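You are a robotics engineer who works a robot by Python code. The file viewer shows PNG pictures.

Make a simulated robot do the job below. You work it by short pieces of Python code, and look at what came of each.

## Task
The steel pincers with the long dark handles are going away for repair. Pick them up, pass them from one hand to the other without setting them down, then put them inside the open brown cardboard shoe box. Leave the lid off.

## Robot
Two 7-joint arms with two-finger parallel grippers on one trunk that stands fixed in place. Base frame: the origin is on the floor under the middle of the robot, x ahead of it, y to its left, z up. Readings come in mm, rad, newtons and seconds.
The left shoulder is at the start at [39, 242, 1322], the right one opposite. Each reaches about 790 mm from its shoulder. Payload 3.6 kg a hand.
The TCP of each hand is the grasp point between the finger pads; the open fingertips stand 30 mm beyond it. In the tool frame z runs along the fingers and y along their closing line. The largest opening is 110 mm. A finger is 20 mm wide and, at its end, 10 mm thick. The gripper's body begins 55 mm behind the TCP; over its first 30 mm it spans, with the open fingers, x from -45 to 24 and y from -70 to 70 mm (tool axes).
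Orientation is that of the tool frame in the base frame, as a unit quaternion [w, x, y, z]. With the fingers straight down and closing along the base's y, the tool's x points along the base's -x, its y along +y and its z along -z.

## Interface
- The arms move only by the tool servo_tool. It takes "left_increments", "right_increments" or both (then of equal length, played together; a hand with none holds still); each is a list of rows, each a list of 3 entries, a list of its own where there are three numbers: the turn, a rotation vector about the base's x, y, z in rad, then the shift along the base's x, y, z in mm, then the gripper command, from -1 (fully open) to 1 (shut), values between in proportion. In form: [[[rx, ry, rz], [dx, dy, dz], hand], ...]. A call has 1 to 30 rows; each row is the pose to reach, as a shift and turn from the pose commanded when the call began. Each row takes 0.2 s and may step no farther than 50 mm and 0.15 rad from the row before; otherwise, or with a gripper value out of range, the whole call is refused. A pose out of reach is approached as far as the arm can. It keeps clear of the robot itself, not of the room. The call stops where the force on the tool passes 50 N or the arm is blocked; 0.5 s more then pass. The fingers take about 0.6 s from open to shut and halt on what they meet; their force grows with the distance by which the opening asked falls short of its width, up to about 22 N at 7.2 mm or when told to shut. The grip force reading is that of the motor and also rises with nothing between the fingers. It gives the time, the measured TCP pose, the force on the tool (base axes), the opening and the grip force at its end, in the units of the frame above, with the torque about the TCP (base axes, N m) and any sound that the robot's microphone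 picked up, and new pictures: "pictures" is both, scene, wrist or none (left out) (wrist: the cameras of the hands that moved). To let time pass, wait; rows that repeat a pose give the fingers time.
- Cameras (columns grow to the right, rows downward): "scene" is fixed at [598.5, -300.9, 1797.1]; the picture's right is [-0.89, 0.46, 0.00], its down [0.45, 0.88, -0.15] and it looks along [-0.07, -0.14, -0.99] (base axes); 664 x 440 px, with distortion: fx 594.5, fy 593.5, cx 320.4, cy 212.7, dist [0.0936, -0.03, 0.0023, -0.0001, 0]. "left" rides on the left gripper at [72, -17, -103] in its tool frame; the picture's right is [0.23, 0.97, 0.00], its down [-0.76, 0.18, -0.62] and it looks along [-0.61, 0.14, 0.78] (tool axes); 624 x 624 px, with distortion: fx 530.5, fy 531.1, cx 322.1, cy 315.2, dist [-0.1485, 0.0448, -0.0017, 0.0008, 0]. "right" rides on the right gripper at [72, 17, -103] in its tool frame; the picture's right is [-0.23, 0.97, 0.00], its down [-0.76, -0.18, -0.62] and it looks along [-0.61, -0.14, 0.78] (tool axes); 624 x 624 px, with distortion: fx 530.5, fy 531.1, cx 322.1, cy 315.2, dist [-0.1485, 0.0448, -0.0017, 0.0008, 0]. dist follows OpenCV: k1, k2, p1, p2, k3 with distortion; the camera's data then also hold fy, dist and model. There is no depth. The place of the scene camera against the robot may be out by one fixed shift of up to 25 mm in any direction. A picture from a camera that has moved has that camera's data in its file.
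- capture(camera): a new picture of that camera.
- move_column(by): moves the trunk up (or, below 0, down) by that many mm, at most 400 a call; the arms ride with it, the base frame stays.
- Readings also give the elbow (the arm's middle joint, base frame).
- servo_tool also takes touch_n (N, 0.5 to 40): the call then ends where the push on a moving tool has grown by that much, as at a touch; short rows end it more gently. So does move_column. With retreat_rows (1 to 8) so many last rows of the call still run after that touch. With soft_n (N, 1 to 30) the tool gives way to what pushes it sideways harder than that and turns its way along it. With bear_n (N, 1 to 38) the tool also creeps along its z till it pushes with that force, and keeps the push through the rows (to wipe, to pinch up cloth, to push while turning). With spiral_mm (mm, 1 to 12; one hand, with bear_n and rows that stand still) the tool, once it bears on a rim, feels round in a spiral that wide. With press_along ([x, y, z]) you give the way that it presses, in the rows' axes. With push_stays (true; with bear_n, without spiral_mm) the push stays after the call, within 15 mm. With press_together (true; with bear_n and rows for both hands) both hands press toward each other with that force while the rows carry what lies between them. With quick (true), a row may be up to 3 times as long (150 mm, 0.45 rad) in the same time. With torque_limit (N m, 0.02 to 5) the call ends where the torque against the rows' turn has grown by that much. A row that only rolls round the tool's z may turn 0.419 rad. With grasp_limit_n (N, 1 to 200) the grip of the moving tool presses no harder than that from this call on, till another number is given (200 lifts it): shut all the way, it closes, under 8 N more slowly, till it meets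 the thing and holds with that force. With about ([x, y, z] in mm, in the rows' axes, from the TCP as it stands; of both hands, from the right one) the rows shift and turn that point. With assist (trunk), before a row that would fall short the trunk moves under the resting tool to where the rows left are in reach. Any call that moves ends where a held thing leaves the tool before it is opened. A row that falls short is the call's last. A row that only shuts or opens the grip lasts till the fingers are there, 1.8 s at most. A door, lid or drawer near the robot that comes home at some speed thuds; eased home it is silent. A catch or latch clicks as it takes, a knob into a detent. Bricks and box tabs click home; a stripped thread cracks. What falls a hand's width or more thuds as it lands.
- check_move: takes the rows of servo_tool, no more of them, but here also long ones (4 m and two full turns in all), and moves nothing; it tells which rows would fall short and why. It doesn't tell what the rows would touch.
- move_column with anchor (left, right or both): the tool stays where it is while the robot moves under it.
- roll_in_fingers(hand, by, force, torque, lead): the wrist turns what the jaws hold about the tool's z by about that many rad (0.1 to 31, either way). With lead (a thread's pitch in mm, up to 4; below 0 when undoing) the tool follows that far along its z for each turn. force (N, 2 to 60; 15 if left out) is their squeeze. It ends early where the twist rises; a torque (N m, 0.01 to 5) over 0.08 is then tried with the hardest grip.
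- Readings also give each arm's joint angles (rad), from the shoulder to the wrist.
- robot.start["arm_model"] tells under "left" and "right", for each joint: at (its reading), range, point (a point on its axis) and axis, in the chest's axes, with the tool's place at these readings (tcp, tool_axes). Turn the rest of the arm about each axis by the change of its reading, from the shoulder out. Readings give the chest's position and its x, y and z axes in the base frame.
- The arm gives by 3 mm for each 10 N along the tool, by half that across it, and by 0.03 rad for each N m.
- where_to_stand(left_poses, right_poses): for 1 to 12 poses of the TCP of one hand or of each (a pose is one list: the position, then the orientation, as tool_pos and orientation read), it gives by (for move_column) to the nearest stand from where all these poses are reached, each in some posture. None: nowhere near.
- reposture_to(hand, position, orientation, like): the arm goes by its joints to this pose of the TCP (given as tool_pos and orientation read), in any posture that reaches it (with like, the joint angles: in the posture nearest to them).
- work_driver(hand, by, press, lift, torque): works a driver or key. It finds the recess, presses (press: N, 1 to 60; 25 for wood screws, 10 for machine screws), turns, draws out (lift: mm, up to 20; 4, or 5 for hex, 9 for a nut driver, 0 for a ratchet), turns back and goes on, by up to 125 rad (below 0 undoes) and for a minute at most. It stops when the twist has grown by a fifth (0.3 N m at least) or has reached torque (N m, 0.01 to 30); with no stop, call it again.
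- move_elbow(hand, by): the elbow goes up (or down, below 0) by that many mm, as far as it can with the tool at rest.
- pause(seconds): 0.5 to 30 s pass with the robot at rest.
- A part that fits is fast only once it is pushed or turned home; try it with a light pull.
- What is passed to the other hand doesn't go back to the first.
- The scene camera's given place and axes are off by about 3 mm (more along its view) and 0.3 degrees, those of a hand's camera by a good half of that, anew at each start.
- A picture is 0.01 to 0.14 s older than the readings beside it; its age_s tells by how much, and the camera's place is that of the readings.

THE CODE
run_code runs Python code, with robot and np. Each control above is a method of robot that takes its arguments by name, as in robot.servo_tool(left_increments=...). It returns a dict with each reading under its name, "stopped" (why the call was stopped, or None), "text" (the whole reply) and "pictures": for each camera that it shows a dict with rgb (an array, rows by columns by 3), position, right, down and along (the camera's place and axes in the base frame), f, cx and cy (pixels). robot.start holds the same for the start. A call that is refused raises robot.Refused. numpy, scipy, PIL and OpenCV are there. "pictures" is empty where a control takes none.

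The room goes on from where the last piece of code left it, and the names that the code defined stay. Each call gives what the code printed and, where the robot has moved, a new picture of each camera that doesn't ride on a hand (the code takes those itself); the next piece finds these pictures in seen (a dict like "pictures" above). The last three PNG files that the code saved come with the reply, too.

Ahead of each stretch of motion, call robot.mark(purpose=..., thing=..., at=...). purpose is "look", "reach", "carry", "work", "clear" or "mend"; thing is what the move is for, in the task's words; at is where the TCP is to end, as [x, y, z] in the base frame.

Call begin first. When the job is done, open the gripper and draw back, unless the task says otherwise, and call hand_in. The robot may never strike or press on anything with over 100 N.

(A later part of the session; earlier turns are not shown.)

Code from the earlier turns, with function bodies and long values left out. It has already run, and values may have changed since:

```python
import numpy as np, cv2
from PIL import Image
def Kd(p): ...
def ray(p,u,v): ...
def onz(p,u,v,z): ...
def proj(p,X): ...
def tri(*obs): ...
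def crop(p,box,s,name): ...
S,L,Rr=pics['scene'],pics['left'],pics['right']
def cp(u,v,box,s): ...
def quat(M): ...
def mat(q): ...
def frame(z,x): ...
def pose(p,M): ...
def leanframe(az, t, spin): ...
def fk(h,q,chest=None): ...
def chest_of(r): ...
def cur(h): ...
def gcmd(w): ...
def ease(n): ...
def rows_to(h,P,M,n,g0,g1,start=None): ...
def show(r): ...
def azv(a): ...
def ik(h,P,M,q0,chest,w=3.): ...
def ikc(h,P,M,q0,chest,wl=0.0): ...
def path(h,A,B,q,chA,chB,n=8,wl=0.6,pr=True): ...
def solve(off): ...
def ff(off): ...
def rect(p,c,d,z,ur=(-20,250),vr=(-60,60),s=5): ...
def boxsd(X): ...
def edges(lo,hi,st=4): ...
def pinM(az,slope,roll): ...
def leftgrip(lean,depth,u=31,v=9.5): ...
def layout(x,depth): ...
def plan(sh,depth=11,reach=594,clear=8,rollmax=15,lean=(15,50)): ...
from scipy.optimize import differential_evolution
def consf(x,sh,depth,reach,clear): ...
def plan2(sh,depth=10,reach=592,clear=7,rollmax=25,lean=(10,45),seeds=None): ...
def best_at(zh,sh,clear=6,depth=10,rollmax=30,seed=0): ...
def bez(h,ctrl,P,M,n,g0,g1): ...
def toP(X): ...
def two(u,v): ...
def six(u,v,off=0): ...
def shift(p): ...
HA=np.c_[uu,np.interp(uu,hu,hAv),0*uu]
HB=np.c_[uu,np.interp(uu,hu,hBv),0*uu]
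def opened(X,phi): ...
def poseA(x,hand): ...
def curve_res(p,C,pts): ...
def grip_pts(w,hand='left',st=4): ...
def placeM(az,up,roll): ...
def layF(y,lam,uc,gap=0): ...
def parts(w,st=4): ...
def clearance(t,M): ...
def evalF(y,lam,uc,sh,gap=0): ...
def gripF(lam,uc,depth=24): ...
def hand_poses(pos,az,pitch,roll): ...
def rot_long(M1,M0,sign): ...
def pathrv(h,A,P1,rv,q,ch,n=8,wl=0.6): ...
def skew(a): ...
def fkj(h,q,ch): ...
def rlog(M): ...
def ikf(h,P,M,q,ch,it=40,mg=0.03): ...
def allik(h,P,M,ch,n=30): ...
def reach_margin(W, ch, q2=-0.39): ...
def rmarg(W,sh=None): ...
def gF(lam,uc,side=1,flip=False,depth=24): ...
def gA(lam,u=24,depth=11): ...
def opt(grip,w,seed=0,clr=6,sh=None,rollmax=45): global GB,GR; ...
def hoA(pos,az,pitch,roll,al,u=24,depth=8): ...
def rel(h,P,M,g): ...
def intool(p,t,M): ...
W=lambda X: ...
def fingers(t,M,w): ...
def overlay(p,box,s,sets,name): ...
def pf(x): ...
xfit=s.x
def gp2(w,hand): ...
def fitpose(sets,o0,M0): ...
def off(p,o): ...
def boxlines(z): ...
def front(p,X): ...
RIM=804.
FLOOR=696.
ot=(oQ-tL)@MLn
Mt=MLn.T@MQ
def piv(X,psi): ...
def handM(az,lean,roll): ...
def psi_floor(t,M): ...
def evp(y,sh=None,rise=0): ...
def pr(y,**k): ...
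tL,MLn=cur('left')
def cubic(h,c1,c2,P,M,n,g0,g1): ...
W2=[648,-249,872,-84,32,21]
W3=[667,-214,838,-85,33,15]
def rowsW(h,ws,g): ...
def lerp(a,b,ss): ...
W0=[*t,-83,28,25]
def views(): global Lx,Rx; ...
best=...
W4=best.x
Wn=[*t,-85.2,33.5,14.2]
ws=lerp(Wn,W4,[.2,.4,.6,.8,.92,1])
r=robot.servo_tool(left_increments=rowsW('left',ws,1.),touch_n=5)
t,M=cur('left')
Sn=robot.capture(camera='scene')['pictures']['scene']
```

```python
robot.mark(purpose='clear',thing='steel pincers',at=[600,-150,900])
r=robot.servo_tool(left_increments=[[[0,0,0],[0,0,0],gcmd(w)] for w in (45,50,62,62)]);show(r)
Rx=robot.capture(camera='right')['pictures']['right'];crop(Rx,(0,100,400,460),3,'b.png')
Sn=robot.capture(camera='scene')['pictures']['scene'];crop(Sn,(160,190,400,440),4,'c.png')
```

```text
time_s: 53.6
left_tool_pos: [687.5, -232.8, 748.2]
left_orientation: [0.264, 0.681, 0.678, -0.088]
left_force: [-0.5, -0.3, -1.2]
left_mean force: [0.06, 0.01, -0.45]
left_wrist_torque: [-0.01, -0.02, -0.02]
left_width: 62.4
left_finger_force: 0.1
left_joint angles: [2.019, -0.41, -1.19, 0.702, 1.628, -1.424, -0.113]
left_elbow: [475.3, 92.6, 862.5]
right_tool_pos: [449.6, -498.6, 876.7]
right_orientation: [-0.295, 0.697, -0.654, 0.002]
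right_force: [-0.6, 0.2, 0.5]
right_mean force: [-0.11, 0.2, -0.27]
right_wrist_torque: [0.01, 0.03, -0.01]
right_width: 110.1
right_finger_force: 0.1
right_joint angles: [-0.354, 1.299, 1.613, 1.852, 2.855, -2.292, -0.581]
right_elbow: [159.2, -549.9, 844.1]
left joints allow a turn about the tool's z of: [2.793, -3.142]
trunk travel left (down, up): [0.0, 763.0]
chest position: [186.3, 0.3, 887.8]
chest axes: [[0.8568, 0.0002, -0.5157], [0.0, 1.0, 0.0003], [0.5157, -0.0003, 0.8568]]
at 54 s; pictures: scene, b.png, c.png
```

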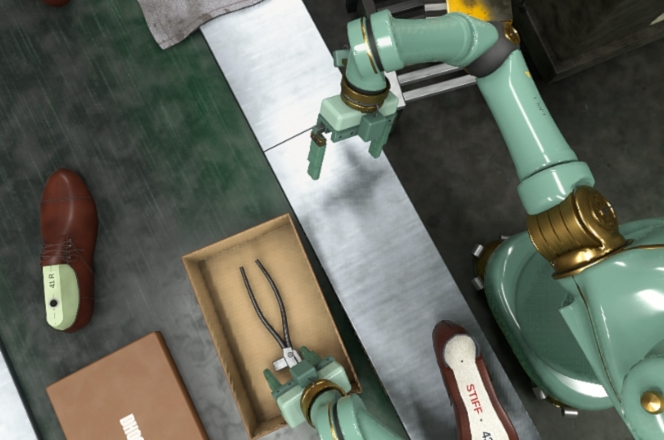

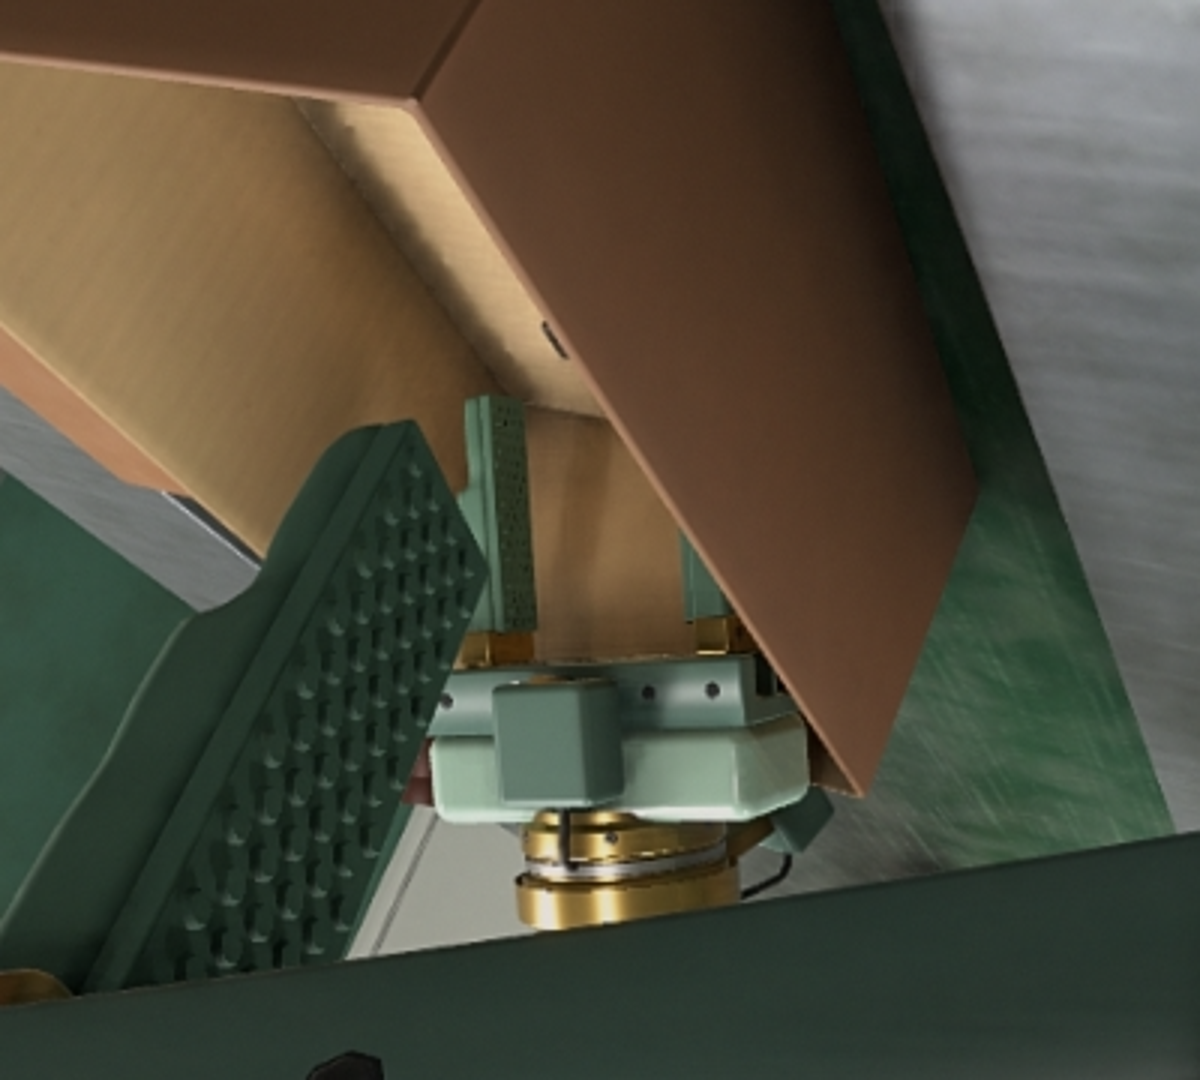

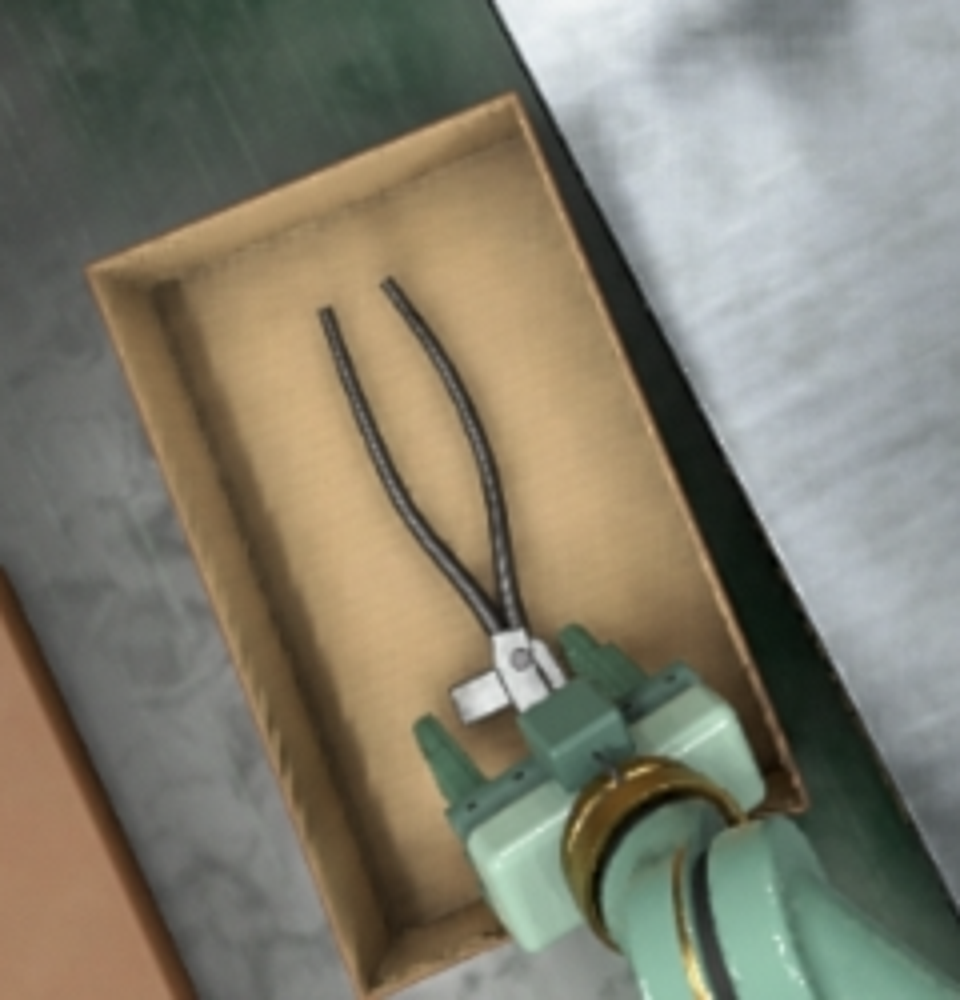

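```python
path_=[[685.5,-233.5,757,-86.5,30,14.1],[681,-231,776,-86.1,31.1,14.1],[675,-223,804,-85.5,32.7,14.2],[666,-212,838,-85,33,15],[650,-195,870,-84,33,16],[625,-172,895,-83,33,17],[597,-148,910,-82,33,17],[575,-130,917,-81,33,17],[565,-122,919,-81,33,17]]
gw=[62,62,62,62,70,90,110,110,110]
rl=[rel('left',np.array(w[:3],float),handM(*w[3:]),gcmd(g)) for w,g in zip(path_,gw)]
for w,g in zip(path_,gw):
    GB,GR=parts(g,5);print(round(clearance(np.array(w[:3],float),handM(*w[3:])),1),end=' ')
c=robot.check_move(left_increments=rl)['text'];print(c)
if c.startswith('every row'):
    robot.mark(purpose='clear',thing='steel pincers',at=path_[-1][:3])
    r=robot.servo_tool(left_increments=rl);show(r)
Sn=robot.capture(camera='scene')['pictures']['scene']
Image.fromarray(np.vstack([S['rgb'],Sn['rgb']])).resize((996,1320),Image.BICUBIC).save('a.png')
Image.fromarray(robot.capture(camera='left')['pictures']['left']['rgb']).save('b.png')
```

```text
8.4 9.3 18.6 27.8 31.0 45.7 57.7 64.7 66.7 every row is in reach
time_s: 55.9
left_tool_pos: [566.3, -123.2, 918.8]
left_orientation: [0.308, 0.647, 0.693, -0.075]
left_force: [0.0, -0.7, 0.0]
left_wrist_torque: [0.01, 0.02, -0.03]
left_width: 109.8
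left_finger_force: 0.1
left_joint angles: [2.293, 0.063, -1.134, 1.665, 1.965, -1.778, 0.677]
left_elbow: [505.8, 233.4, 948.0]
right_tool_pos: [449.6, -498.5, 876.7]
right_orientation: [-0.295, 0.697, -0.654, 0.002]
right_force: [0.3, -0.3, 0.9]
right_wrist_torque: [0.0, -0.02, -0.03]
right_width: 110.1
right_finger_force: 0.1
right_joint angles: [-0.353, 1.297, 1.607, 1.852, 2.852, -2.286, -0.585]
right_elbow: [159.2, -549.9, 844.1]
left joints allow a turn about the tool's z of: [4.014, -2.793]
trunk travel left (down, up): [0.0, 763.0]
chest position: [185.3, -0.3, 888.4]
chest axes: [[0.8576, 0.0001, -0.5144], [0.0, 1.0, 0.0003], [0.5144, -0.0002, 0.8576]]
at 56 s; pictures: scene, a.png, b.png
```

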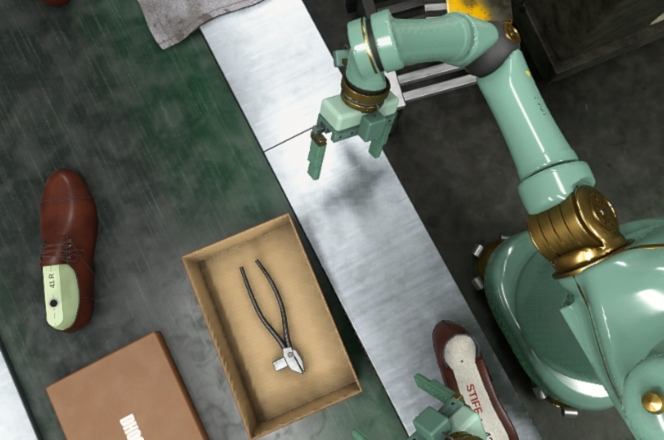

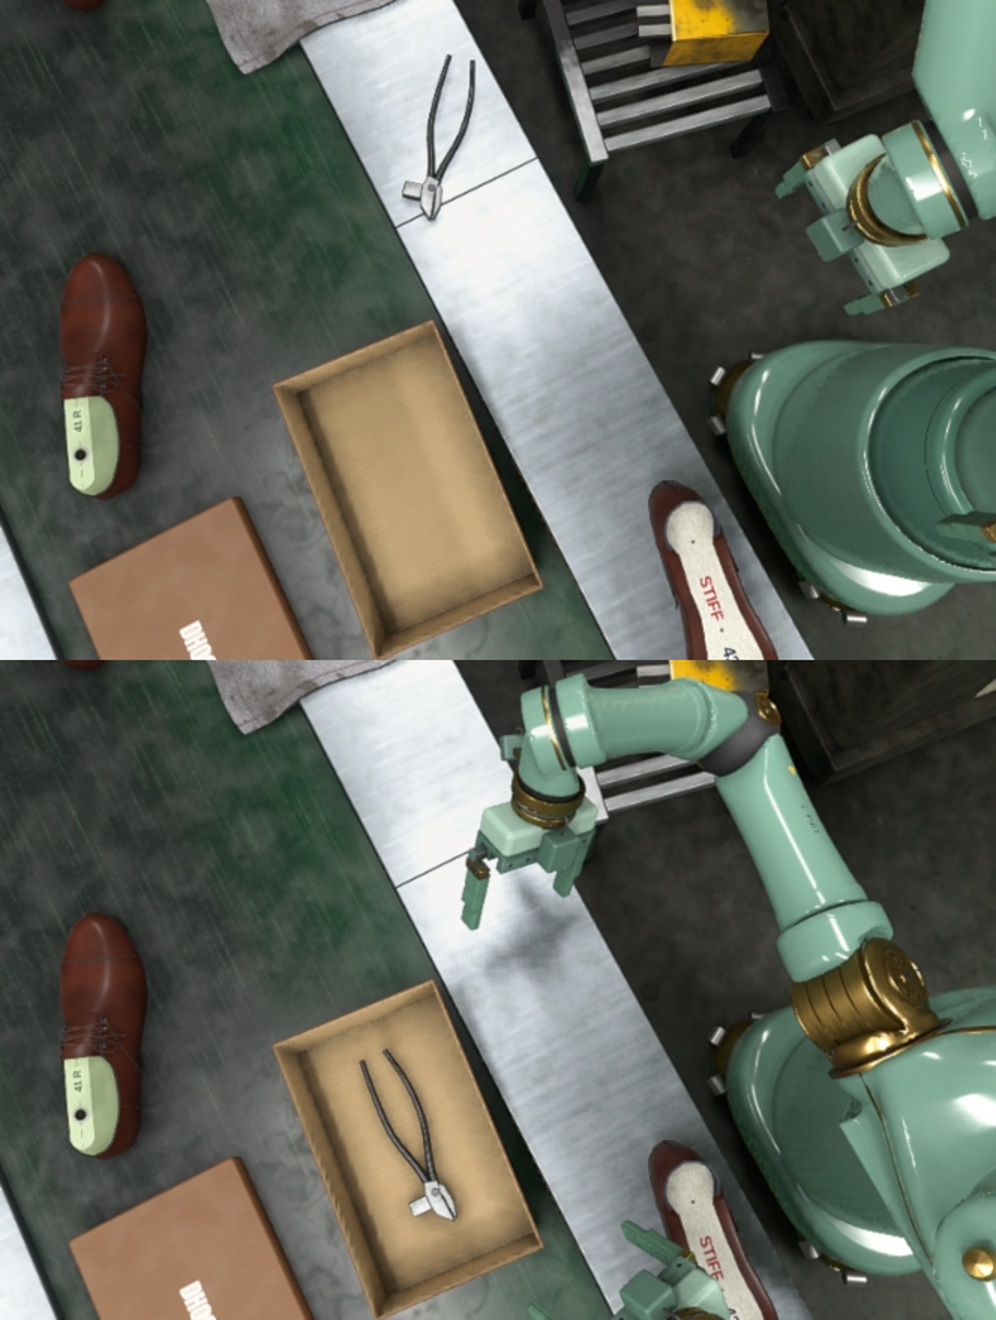

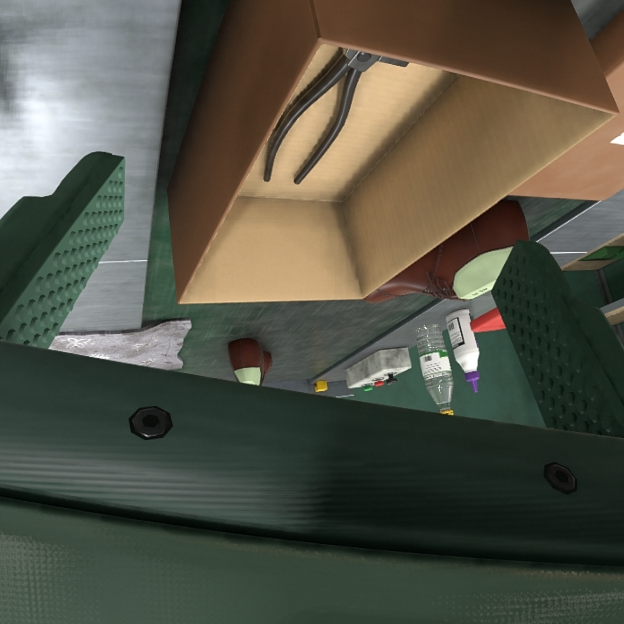

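Request:
hand_in()

```text
Handed in.
```

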